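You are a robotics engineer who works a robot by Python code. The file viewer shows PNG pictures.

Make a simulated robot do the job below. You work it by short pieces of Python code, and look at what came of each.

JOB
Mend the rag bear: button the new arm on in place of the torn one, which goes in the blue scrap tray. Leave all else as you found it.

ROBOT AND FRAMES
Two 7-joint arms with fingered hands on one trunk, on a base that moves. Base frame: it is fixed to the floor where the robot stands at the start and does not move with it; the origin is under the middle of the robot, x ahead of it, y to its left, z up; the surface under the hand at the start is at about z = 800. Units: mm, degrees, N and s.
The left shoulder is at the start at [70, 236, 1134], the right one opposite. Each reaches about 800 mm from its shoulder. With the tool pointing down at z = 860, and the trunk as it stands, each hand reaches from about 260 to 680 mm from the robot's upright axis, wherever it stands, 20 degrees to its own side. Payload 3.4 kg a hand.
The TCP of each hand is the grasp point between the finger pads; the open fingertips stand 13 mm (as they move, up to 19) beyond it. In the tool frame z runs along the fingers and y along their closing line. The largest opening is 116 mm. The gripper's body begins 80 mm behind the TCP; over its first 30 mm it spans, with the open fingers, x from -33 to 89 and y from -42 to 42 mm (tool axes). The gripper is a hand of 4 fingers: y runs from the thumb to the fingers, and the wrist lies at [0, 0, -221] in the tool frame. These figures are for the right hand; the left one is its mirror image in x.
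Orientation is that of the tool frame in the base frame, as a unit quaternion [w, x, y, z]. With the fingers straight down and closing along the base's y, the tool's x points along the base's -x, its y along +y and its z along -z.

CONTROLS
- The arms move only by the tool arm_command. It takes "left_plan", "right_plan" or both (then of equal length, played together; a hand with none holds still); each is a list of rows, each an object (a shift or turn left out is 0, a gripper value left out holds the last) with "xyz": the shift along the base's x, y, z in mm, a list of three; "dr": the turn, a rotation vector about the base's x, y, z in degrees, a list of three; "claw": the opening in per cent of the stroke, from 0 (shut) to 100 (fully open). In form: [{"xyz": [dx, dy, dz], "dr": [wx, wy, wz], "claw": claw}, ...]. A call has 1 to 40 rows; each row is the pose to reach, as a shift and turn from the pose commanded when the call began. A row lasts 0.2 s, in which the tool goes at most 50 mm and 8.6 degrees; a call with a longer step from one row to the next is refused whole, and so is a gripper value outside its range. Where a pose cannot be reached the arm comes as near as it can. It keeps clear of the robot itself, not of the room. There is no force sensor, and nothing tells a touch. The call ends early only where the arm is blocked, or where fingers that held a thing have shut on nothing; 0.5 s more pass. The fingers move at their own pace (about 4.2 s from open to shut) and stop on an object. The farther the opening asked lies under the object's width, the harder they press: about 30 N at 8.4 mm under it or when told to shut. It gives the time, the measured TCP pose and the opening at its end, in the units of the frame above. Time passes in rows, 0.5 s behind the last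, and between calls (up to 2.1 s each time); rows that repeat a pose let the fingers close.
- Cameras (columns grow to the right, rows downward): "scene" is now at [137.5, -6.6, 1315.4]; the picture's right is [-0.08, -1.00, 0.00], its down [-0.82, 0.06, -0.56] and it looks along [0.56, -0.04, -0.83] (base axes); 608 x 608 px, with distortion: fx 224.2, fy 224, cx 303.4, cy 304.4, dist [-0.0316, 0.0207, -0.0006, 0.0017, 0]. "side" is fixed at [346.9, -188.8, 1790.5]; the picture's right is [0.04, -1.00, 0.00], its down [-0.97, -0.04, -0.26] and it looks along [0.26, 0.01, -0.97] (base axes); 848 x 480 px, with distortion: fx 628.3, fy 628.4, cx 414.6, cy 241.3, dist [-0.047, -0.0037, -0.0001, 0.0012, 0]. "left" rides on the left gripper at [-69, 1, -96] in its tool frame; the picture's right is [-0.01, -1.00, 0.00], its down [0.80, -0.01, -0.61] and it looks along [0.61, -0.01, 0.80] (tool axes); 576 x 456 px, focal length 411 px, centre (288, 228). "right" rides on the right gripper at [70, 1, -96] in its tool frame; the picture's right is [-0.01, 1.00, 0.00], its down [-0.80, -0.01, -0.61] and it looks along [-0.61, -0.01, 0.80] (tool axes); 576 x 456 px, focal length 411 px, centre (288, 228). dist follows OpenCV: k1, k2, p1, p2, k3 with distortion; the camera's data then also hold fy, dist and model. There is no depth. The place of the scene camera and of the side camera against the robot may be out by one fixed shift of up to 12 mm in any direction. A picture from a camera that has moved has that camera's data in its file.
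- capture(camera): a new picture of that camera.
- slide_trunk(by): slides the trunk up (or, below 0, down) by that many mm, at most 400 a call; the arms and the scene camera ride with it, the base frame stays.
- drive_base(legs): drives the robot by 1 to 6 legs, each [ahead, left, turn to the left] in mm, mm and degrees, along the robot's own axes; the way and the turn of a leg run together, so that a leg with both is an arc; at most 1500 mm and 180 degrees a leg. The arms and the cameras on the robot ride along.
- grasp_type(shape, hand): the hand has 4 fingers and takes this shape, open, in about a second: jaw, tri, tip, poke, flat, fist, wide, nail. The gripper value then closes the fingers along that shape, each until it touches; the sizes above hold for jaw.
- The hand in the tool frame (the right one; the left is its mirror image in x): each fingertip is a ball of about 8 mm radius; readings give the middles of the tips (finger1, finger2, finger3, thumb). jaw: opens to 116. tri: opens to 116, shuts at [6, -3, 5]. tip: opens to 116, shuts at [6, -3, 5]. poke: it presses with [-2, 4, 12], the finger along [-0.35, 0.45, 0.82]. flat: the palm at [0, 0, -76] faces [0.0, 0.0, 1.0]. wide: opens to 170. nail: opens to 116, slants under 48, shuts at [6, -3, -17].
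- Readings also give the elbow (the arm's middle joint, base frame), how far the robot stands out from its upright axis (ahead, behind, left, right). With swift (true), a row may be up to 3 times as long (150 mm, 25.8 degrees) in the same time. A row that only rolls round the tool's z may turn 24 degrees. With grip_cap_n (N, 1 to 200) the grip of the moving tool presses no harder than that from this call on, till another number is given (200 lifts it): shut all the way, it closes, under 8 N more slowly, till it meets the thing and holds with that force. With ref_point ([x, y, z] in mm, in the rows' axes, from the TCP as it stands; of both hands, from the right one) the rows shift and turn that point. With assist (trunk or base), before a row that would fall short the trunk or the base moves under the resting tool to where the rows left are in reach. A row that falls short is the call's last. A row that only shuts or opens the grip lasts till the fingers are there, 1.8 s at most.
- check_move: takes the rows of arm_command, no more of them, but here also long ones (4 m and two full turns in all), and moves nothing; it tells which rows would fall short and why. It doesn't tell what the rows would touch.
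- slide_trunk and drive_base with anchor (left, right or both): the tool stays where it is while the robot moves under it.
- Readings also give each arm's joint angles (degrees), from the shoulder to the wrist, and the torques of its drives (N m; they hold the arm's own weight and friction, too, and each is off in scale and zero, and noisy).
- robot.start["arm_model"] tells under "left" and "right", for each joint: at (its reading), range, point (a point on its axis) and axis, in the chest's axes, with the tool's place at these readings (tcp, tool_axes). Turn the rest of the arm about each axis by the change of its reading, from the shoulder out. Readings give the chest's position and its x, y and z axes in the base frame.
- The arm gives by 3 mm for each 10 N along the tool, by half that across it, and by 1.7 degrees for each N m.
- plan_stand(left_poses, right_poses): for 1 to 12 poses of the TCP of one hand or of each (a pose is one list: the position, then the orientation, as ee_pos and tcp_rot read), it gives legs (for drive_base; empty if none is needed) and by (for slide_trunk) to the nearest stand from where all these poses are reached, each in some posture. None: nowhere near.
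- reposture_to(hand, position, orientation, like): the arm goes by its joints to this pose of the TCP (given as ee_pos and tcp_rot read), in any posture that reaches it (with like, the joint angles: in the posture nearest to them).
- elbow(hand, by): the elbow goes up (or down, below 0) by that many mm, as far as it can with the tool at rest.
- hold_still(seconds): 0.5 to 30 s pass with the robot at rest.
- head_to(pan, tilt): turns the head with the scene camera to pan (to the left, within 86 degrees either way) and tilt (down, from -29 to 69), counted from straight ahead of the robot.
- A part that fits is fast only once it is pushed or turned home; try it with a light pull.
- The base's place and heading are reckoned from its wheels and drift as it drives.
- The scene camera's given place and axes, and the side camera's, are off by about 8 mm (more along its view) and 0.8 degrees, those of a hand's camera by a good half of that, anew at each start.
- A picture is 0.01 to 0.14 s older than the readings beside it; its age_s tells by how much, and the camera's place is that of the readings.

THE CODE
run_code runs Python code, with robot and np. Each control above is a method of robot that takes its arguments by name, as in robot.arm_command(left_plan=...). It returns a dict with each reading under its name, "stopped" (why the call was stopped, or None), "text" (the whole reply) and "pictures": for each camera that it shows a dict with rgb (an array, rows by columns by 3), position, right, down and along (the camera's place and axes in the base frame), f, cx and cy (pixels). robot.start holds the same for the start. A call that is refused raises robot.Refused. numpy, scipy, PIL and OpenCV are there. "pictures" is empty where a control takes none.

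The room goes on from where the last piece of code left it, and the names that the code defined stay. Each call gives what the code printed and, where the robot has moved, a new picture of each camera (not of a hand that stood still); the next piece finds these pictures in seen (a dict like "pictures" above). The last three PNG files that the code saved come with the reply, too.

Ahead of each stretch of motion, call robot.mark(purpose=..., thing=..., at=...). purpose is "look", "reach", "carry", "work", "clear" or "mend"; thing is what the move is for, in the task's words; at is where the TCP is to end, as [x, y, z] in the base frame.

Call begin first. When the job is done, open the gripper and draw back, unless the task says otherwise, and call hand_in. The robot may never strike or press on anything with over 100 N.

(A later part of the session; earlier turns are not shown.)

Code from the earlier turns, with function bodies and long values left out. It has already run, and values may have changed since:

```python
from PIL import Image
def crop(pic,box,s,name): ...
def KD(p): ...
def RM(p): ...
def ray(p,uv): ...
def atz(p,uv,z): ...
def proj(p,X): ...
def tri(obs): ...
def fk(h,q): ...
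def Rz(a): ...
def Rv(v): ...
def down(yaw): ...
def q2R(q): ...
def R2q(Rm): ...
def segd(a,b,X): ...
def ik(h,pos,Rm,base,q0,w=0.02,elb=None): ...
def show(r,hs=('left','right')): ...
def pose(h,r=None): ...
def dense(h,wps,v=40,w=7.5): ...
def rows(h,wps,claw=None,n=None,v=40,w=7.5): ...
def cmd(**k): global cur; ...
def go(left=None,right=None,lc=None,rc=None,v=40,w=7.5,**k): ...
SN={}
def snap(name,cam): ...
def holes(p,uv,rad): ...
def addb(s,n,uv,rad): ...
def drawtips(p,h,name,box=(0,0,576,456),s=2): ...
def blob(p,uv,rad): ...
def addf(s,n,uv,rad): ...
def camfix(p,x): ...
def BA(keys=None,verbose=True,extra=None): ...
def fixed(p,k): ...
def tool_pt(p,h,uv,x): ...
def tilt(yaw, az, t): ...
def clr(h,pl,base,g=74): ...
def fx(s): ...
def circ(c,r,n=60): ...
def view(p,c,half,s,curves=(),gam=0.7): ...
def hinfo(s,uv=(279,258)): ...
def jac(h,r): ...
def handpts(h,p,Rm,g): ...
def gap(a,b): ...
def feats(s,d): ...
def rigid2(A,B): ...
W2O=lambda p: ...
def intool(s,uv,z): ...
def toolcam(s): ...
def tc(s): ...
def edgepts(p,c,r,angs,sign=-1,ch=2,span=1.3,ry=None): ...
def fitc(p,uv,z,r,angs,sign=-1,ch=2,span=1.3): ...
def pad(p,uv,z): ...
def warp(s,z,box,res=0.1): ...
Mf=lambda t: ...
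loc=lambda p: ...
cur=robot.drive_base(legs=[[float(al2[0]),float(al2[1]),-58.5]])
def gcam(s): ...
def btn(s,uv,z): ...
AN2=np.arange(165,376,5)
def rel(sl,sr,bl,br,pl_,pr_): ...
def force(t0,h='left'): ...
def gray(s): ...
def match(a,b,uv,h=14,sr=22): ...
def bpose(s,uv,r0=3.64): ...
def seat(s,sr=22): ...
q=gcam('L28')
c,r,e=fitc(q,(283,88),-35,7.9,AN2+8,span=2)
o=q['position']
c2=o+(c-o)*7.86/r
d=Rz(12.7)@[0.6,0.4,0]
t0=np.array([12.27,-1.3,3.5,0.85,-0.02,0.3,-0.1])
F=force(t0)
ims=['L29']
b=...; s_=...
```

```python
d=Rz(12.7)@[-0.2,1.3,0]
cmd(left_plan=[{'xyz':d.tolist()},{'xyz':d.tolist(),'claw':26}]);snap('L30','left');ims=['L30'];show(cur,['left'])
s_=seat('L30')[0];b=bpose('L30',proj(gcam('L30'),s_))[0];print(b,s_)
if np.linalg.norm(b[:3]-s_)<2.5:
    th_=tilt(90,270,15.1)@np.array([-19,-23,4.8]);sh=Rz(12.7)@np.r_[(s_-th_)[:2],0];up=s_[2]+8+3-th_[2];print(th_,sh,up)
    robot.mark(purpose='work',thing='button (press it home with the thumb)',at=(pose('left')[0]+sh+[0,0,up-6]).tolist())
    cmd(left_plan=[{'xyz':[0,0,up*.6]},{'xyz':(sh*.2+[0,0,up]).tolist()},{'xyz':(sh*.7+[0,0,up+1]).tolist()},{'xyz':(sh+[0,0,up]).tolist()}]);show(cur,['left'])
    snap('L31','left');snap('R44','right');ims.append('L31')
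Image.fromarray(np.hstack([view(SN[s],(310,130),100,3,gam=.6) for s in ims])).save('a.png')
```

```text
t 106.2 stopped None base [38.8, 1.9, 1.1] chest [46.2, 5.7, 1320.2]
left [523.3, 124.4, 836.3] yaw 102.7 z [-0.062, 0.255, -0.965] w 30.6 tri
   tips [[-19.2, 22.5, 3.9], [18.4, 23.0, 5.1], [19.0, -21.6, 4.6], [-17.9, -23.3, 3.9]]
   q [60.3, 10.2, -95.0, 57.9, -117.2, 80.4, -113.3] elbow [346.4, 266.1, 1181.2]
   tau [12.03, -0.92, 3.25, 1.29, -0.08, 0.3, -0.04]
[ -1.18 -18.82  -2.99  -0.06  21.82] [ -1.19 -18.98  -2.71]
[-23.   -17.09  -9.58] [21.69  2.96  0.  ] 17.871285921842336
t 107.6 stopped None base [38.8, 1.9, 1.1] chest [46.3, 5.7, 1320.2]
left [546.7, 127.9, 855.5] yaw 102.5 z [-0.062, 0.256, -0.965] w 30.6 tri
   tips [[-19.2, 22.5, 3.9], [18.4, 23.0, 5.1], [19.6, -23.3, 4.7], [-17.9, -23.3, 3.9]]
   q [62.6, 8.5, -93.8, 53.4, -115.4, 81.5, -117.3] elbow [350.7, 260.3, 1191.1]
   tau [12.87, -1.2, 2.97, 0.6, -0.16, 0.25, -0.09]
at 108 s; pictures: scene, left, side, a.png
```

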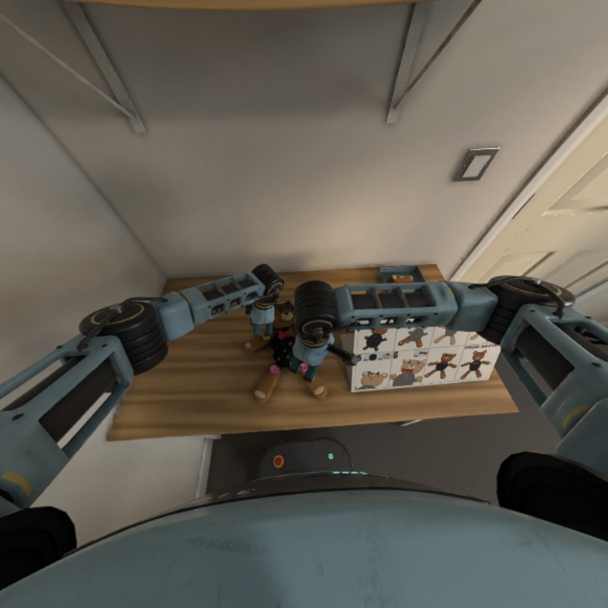

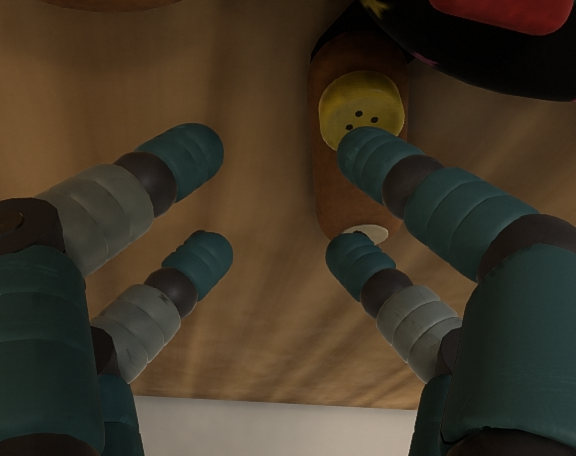

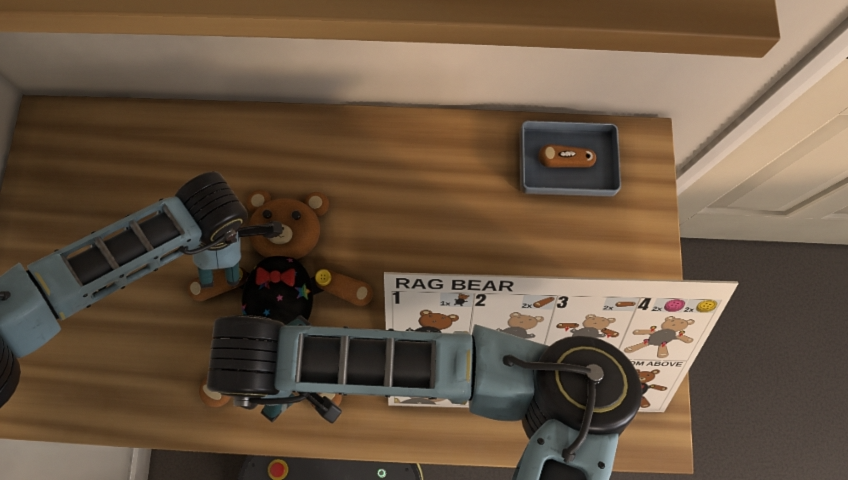

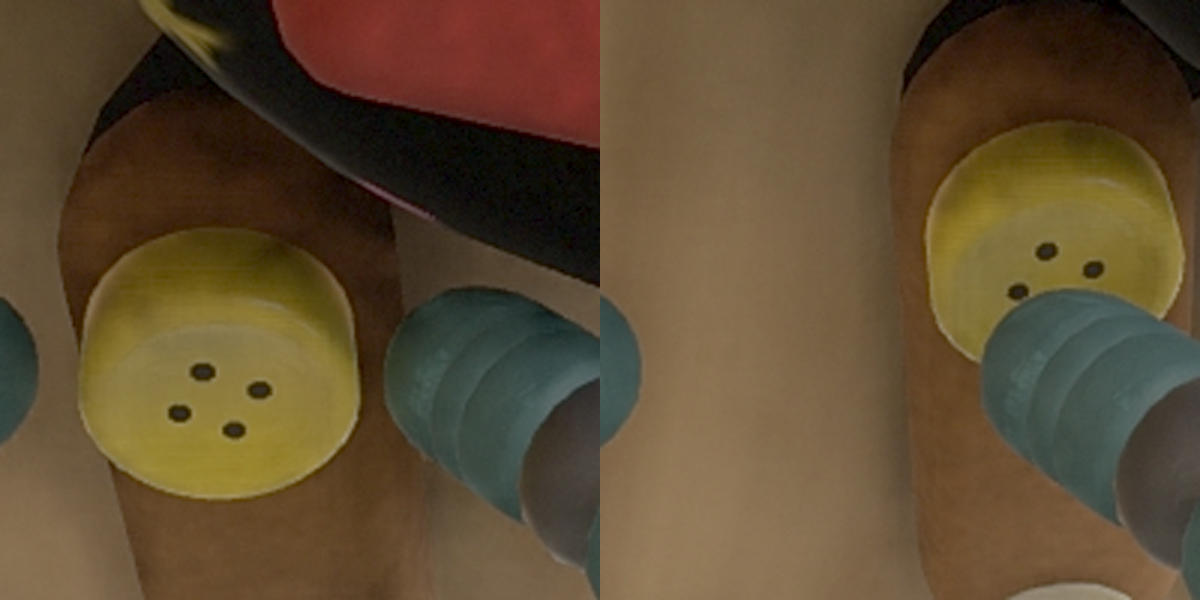

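```python
t0=np.array(cur['left_joint torques']);tot=9.5
cmd(left_plan=[{'xyz':[0,0,-z]} for z in(3.5,6.5,9.5)]);show(cur,['left']);F=force(t0);print(F);snap('L32','left');ims=['L31','L32']
if F[2]<17:
    e=float(np.clip((21-F[2])/2.6,1,5));tot+=e
    cmd(left_plan=[{'xyz':[0,0,-e/2]},{'xyz':[0,0,-e]}]);show(cur,['left']);F=force(t0);print(e,F);snap('L33','left');ims.append('L33')
Image.fromarray(np.hstack([view(SN[s],(365,120),70,3,gam=.6) for s in ims])).save('a.png')
```

```text
t 108.4 stopped None base [38.8, 1.9, 1.1] chest [44.4, 5.7, 1320.5]
left [545.0, 126.2, 850.3] yaw 102.5 z [-0.064, 0.25, -0.966] w 30.4 tri
   tips [[-19.2, 22.5, 3.9], [18.4, 23.0, 5.1], [19.6, -23.3, 4.7], [-17.9, -23.3, 3.9]]
   q [62.1, 7.5, -93.8, 51.0, -115.2, 80.7, -118.6] elbow [349.3, 256.9, 1189.6]
   tau [7.36, -1.32, 1.35, 0.26, -0.11, -0.96, 0.12]
[-2.25  1.4  13.77]
t 109.1 stopped None base [38.8, 1.9, 1.1] chest [44.0, 6.3, 1320.4]
left [544.9, 126.1, 850.1] yaw 102.2 z [-0.07, 0.245, -0.967] w 30.3 tri
   tips [[-19.2, 22.5, 3.9], [18.4, 23.0, 5.1], [19.6, -23.3, 4.7], [-17.9, -23.3, 3.9]]
   q [62.1, 7.1, -93.6, 50.1, -114.8, 80.5, -119.5] elbow [352.2, 252.6, 1192.7]
   tau [4.09, -1.73, 0.12, -0.11, 0.02, -1.79, 0.23]
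2.7823948473796714 [-3.68  2.5  23.04]
at 109 s; pictures: scene, left, side, a.png
```

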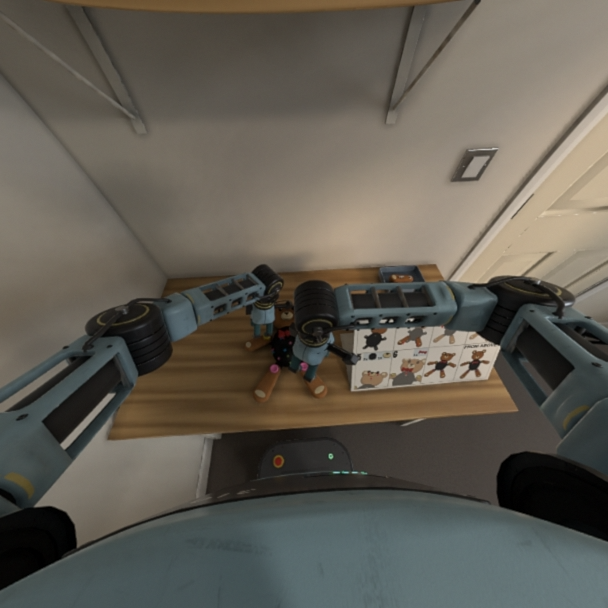

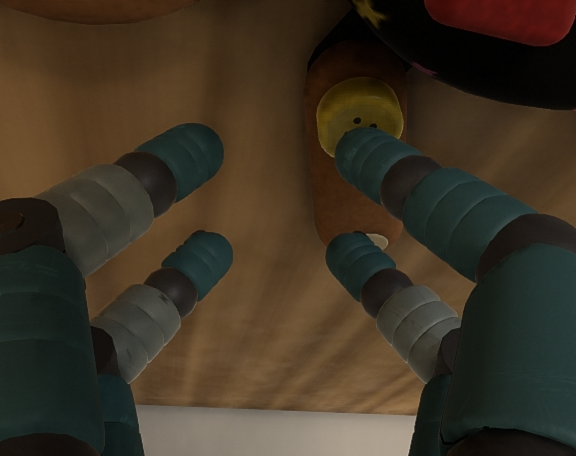

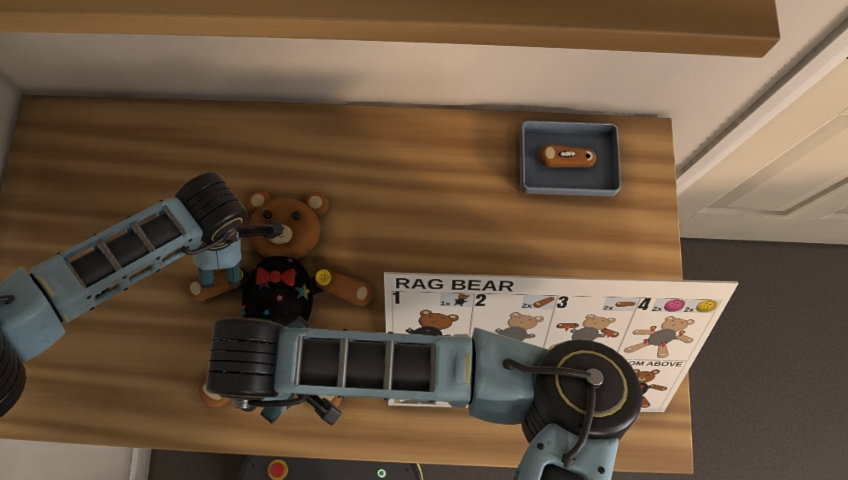

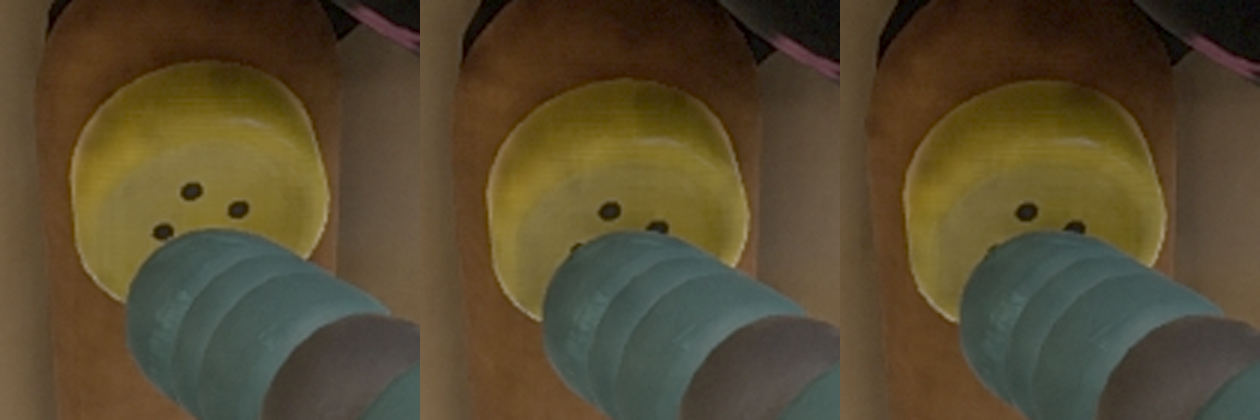

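```python
robot.mark(purpose='work',thing='button (check it with a light pull)',at=[523,122,845])
bk=-sh+Rz(12.7)@[-0.8,-1.5,0]
cmd(left_plan=[{'xyz':[0,0,tot*.6]},{'xyz':(bk*.1+[0,0,tot]).tolist()},{'xyz':(bk*.65+[0,0,tot+1]).tolist()},{'xyz':(bk+[0,0,tot-2]).tolist()},{'xyz':(bk+[0,0,tot-10]).tolist()},{'xyz':(bk+[0,0,tot-up+2.5]).tolist()}])
snap('L34','left');snap('R45','right');s_=seat('L34')[0];b=bpose('L34',proj(gcam('L34'),s_))[0];print(b,s_)
if abs(b[0]+.4)<1.5 and abs(b[1]+17.5)<1.8:
    cmd(left_plan=[{'claw':0}],grip_cap_n=5);show(cur,['left'])
    snap('L35','left');snap('R46','right');print(bpose('L35',(280,162)),seat('L35'));t0=np.array(cur['left_joint torques'])
    cmd(left_plan=[{'xyz':[0,0,z]} for z in(1.5,3,4.5,6)]);show(cur,['left']);print(force(t0))
    snap('L36','left');snap('R47','right');print(bpose('L36',(280,162)),seat('L36'))
    for uv in[(300,320),(331,217),(205,231),(255,125),(55,96)]:print(uv,match('R45','R46',uv,10,10)[0]-uv,match('R45','R47',uv,10,10)[0]-uv)
    Image.fromarray(np.hstack([view(SN[s],(280,130),100,2,gam=.6) for s in('L34','L35','L36')])).save('a.png')
```

```text
[ -0.31 -17.65  -7.22  -0.2   21.79] [ -0.32 -17.1   -6.78]
t 112.5 stopped None base [38.8, 1.9, 1.1] chest [47.0, 6.3, 1320.6]
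left [522.6, 121.9, 839.1] yaw 102.5 z [-0.06, 0.254, -0.965] w 12.7 tri
   tips [[-19.3, 18.2, 4.6], [18.8, 5.6, 4.2], [19.0, -5.7, 4.0], [-19.2, -18.0, 5.0]]
   q [60.8, 10.3, -95.4, 58.7, -116.7, 80.7, -112.8] elbow [346.6, 270.2, 1183.4]
   tau [12.52, -0.45, 3.41, 0.76, -0.21, 0.19, -0.08]
(array([  0.14, -15.94,  -6.71,  -1.53,  51.5 ]), np.float64(5.1331098890988756)) (array([ -0.05, -17.29,  -6.82]), array([ 0.1 , -0.02,  0.32]), array([0.39, 1.73, 0.22, 2.13, 0.26, 0.21]))
t 113.8 stopped None base [38.8, 1.9, 1.1] chest [47.7, 6.2, 1320.5]
left [524.4, 122.1, 845.2] yaw 102.6 z [-0.059, 0.256, -0.965] w 13.6 tri
   tips [[-19.3, 18.8, 5.1], [18.8, 5.6, 4.2], [19.0, -5.7, 4.0], [-19.4, -17.7, 3.3]]
   q [61.4, 10.9, -95.3, 59.9, -116.5, 81.3, -112.4] elbow [345.6, 275.6, 1183.0]
   tau [13.41, -0.54, 3.84, 1.0, -0.13, 0.58, -0.09]
[ 1.1  -0.4  -3.48]
(array([ -0.72,  -8.55, -11.52, -15.57,  83.28]), np.float64(0.9772999081758087)) (array([  0.35, -17.9 ,  -8.01]), array([1.02, 0.19, 0.13]), array([0.12, 2.51, 0.55, 1.81, 0.29, 2.97]))
(300, 320) [-6.96  4.15] [-7.28 10.13]
(331, 217) [-0.08  0.01] [-0.01  5.29]
(205, 231) [-0.1   0.04] [-0.97  2.39]
(255, 125) [-0.06  0.06] [0.34 2.96]
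(55, 96) [-0.33  0.05] [0.31 0.85]
at 114 s; pictures: scene, left, side, a.png
```

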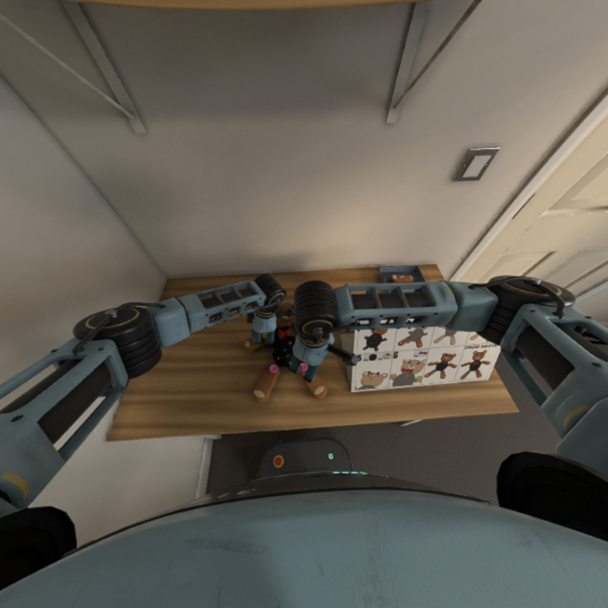

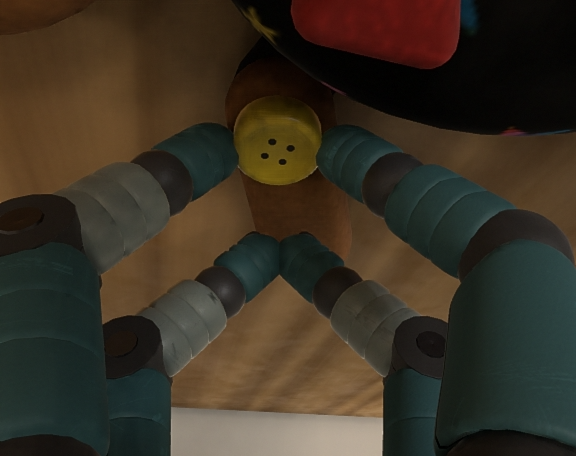

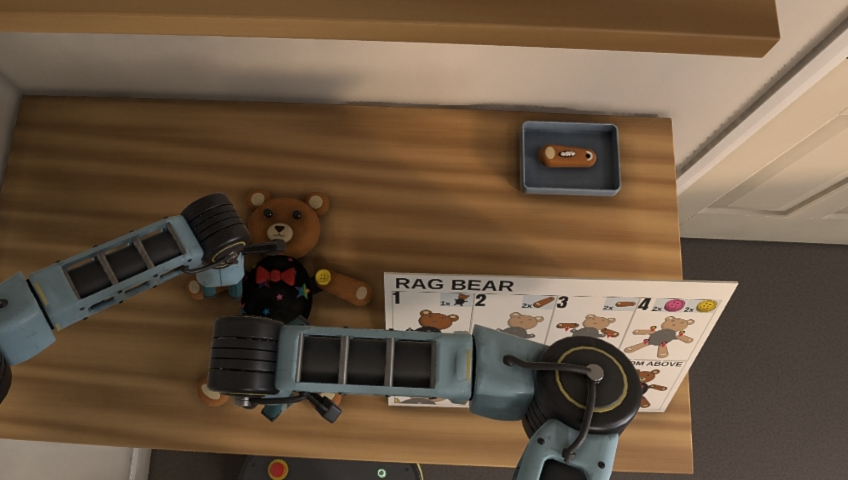

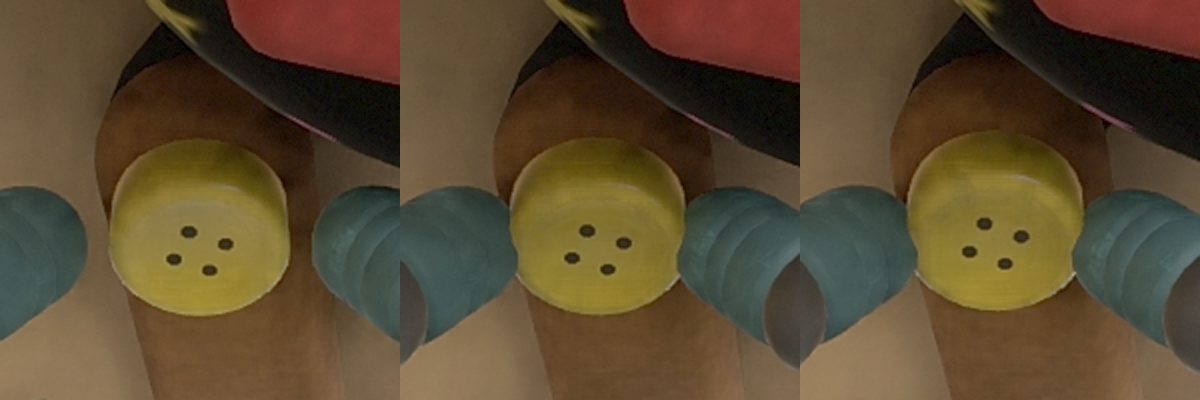

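```python
snap('L37','left');s_=seat('L37')[0];print(bpose('L37',proj(gcam('L37'),s_))[0],s_)
robot.mark(purpose='clear',thing='rag bear',at=[465,235,965])
cmd(left_plan=[{'xyz':[0,0,-2.5]},{'xyz':[0,0,-5]},{'xyz':[0,0,-5],'claw':29}]);show(cur,['left'])
snap('L38','left');s_=seat('L38')[0];b=bpose('L38',proj(gcam('L38'),s_))[0];print(b,s_)
if np.linalg.norm(b[:3]-s_)<1.2:
    pL,_=pose('left');pl=rows('left',[(pL+[0,4,45],None),([465,235,965],None)])
    for d in pl[2:]:d['claw']=60
    cmd(left_plan=pl);show(cur)
snap('R48','right');snap('D2','side')
Image.fromarray(view(SN['R48'],(230,220),200,2.5,gam=.6)).save('a.png')
Image.fromarray(np.hstack([view(SN[s],(280,260),110,2.6,gam=.8) for s in('D0','D2')])).save('b.png')
for uv in[(385,272),(738,282),(524,124),(618,190),(281,234),(362,292),(323,277),(235,273),(196,286)]:print(uv,match('D0','D2',uv,9,10)[0]-uv)
```

```text
[  0.28 -18.31  -7.91   1.36  21.17] [  0.34 -17.86  -7.96]
t 115.2 stopped None base [38.8, 1.9, 1.1] chest [47.3, 6.3, 1320.6]
left [523.0, 121.5, 839.8] yaw 102.6 z [-0.061, 0.254, -0.965] w 34.2 tri
   tips [[-19.0, 25.6, 5.4], [18.9, 24.6, 4.3], [19.0, -23.9, 3.9], [-19.0, -25.7, 4.3]]
   q [60.9, 10.3, -95.5, 58.6, -116.6, 80.7, -112.9] elbow [344.3, 267.9, 1181.9]
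   tau [11.73, -1.11, 3.44, 1.11, -0.08, 0.35, -0.05]
[  0.41 -16.69  -7.88   0.21  21.18] [  0.63 -16.45  -6.92]
t 117.0 stopped None base [38.8, 1.9, 1.1] chest [46.5, 5.7, 1319.7]
left [465.5, 234.7, 966.5] yaw 102.7 z [-0.061, 0.251, -0.966] w 68.9 tri
   tips [[-19.8, 43.7, 4.8], [18.6, 43.5, 3.9], [19.1, -42.5, 4.5], [-18.3, -42.4, 5.5]]
   q [69.1, 45.4, -89.9, 104.8, -112.6, 94.0, -107.2] elbow [302.3, 422.0, 1244.3]
   tau [10.31, 0.83, 4.69, 0.76, 0.03, 0.4, -0.09]
right [376.4, -31.1, 987.6] yaw -124.8 z [0.001, -0.002, -1.0] w 46.6 jaw
   tips [[18.3, 31.3, 4.4], [-18.4, 30.6, 5.1], [-20.3, -31.3, 5.2], [19.4, -32.3, 5.5]]
   q [63.4, 29.4, -86.9, 119.2, -115.3, 92.5, 124.6] elbow [346.7, -332.6, 1208.3]
   tau [14.13, -1.18, 7.99, 2.19, -0.12, 0.12, 0.01]
(385, 272) [-0.02 -0.12]
(738, 282) [-0.05 -0.  ]
(524, 124) [-0.56 -0.3 ]
(618, 190) [-0.2  -0.02]
(281, 234) [-1.45  0.01]
(362, 292) [-1.03  0.36]
(323, 277) [-1.55  0.22]
(235, 273) [-1.57 -0.23]
(196, 286) [-1.25  1.94]
at 117 s; pictures: scene, left, side, a.png, b.png
```

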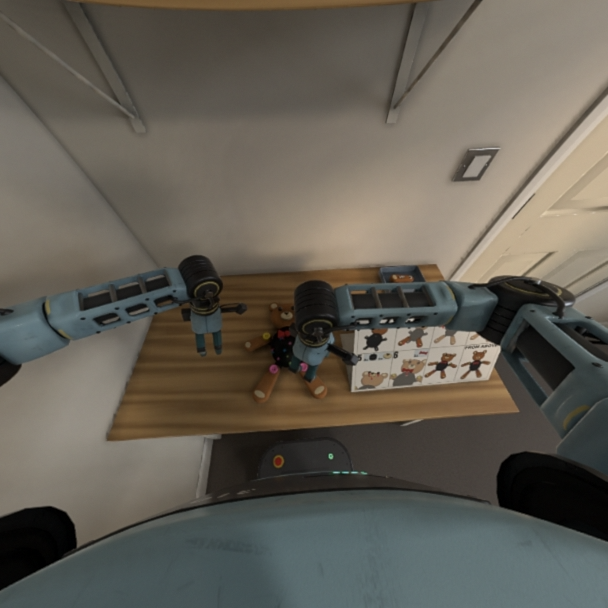

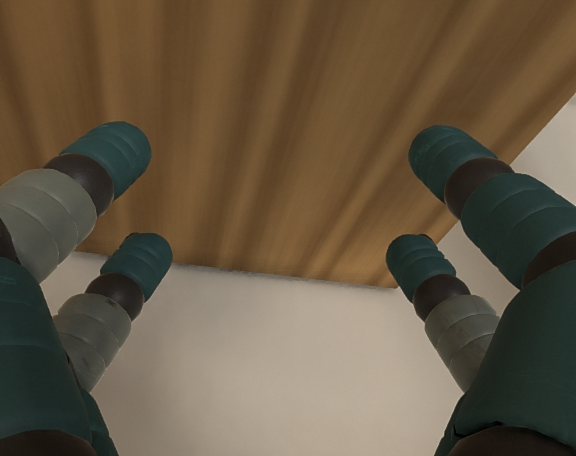

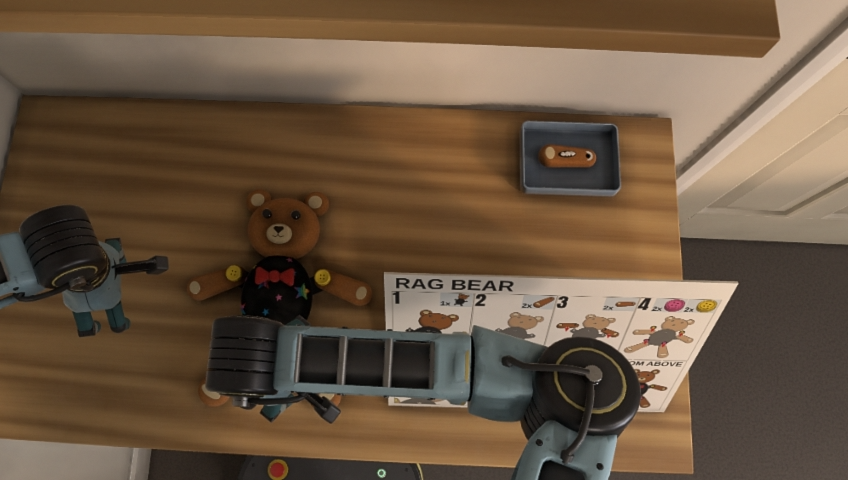

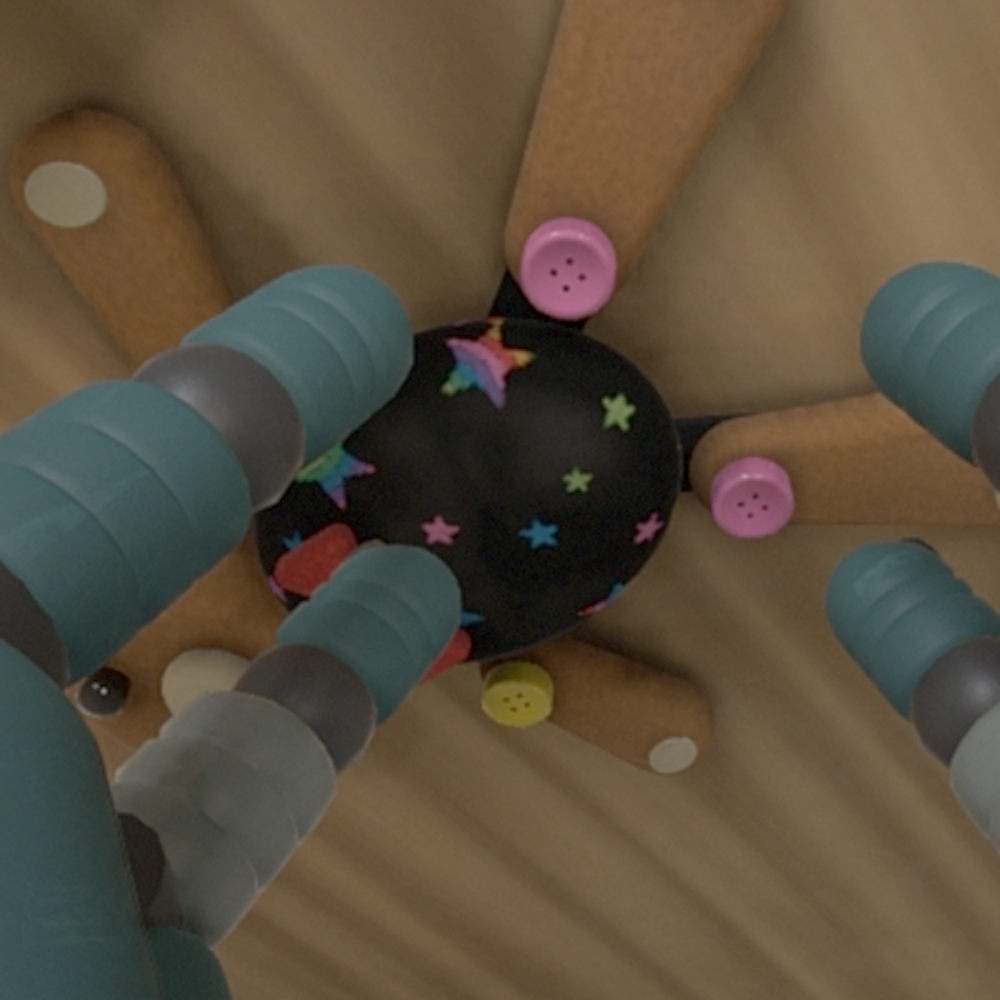

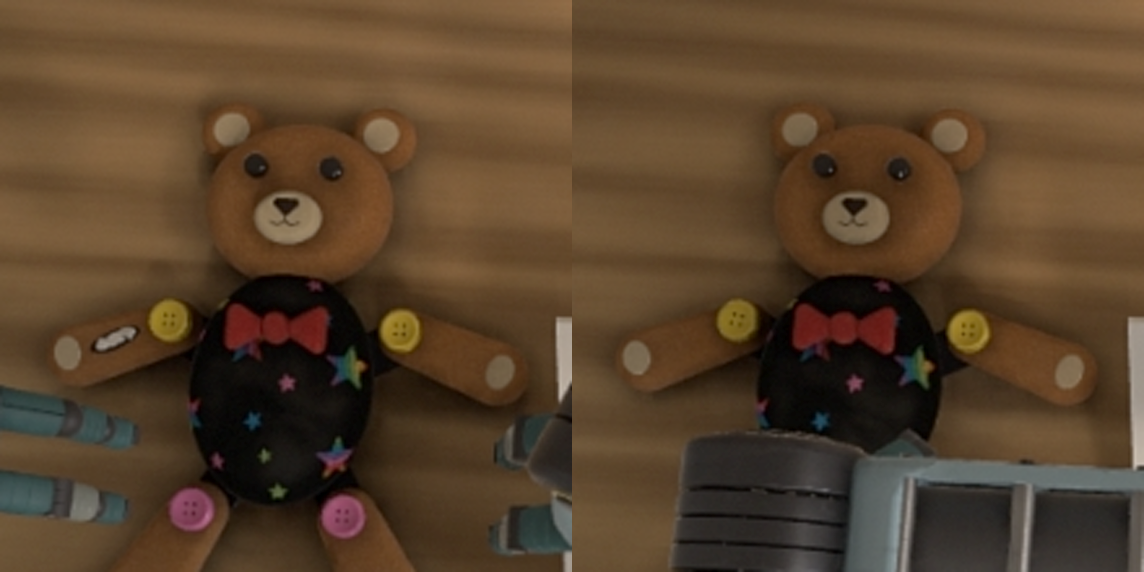

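Request:
hand_in()

```text
Handed in.
```

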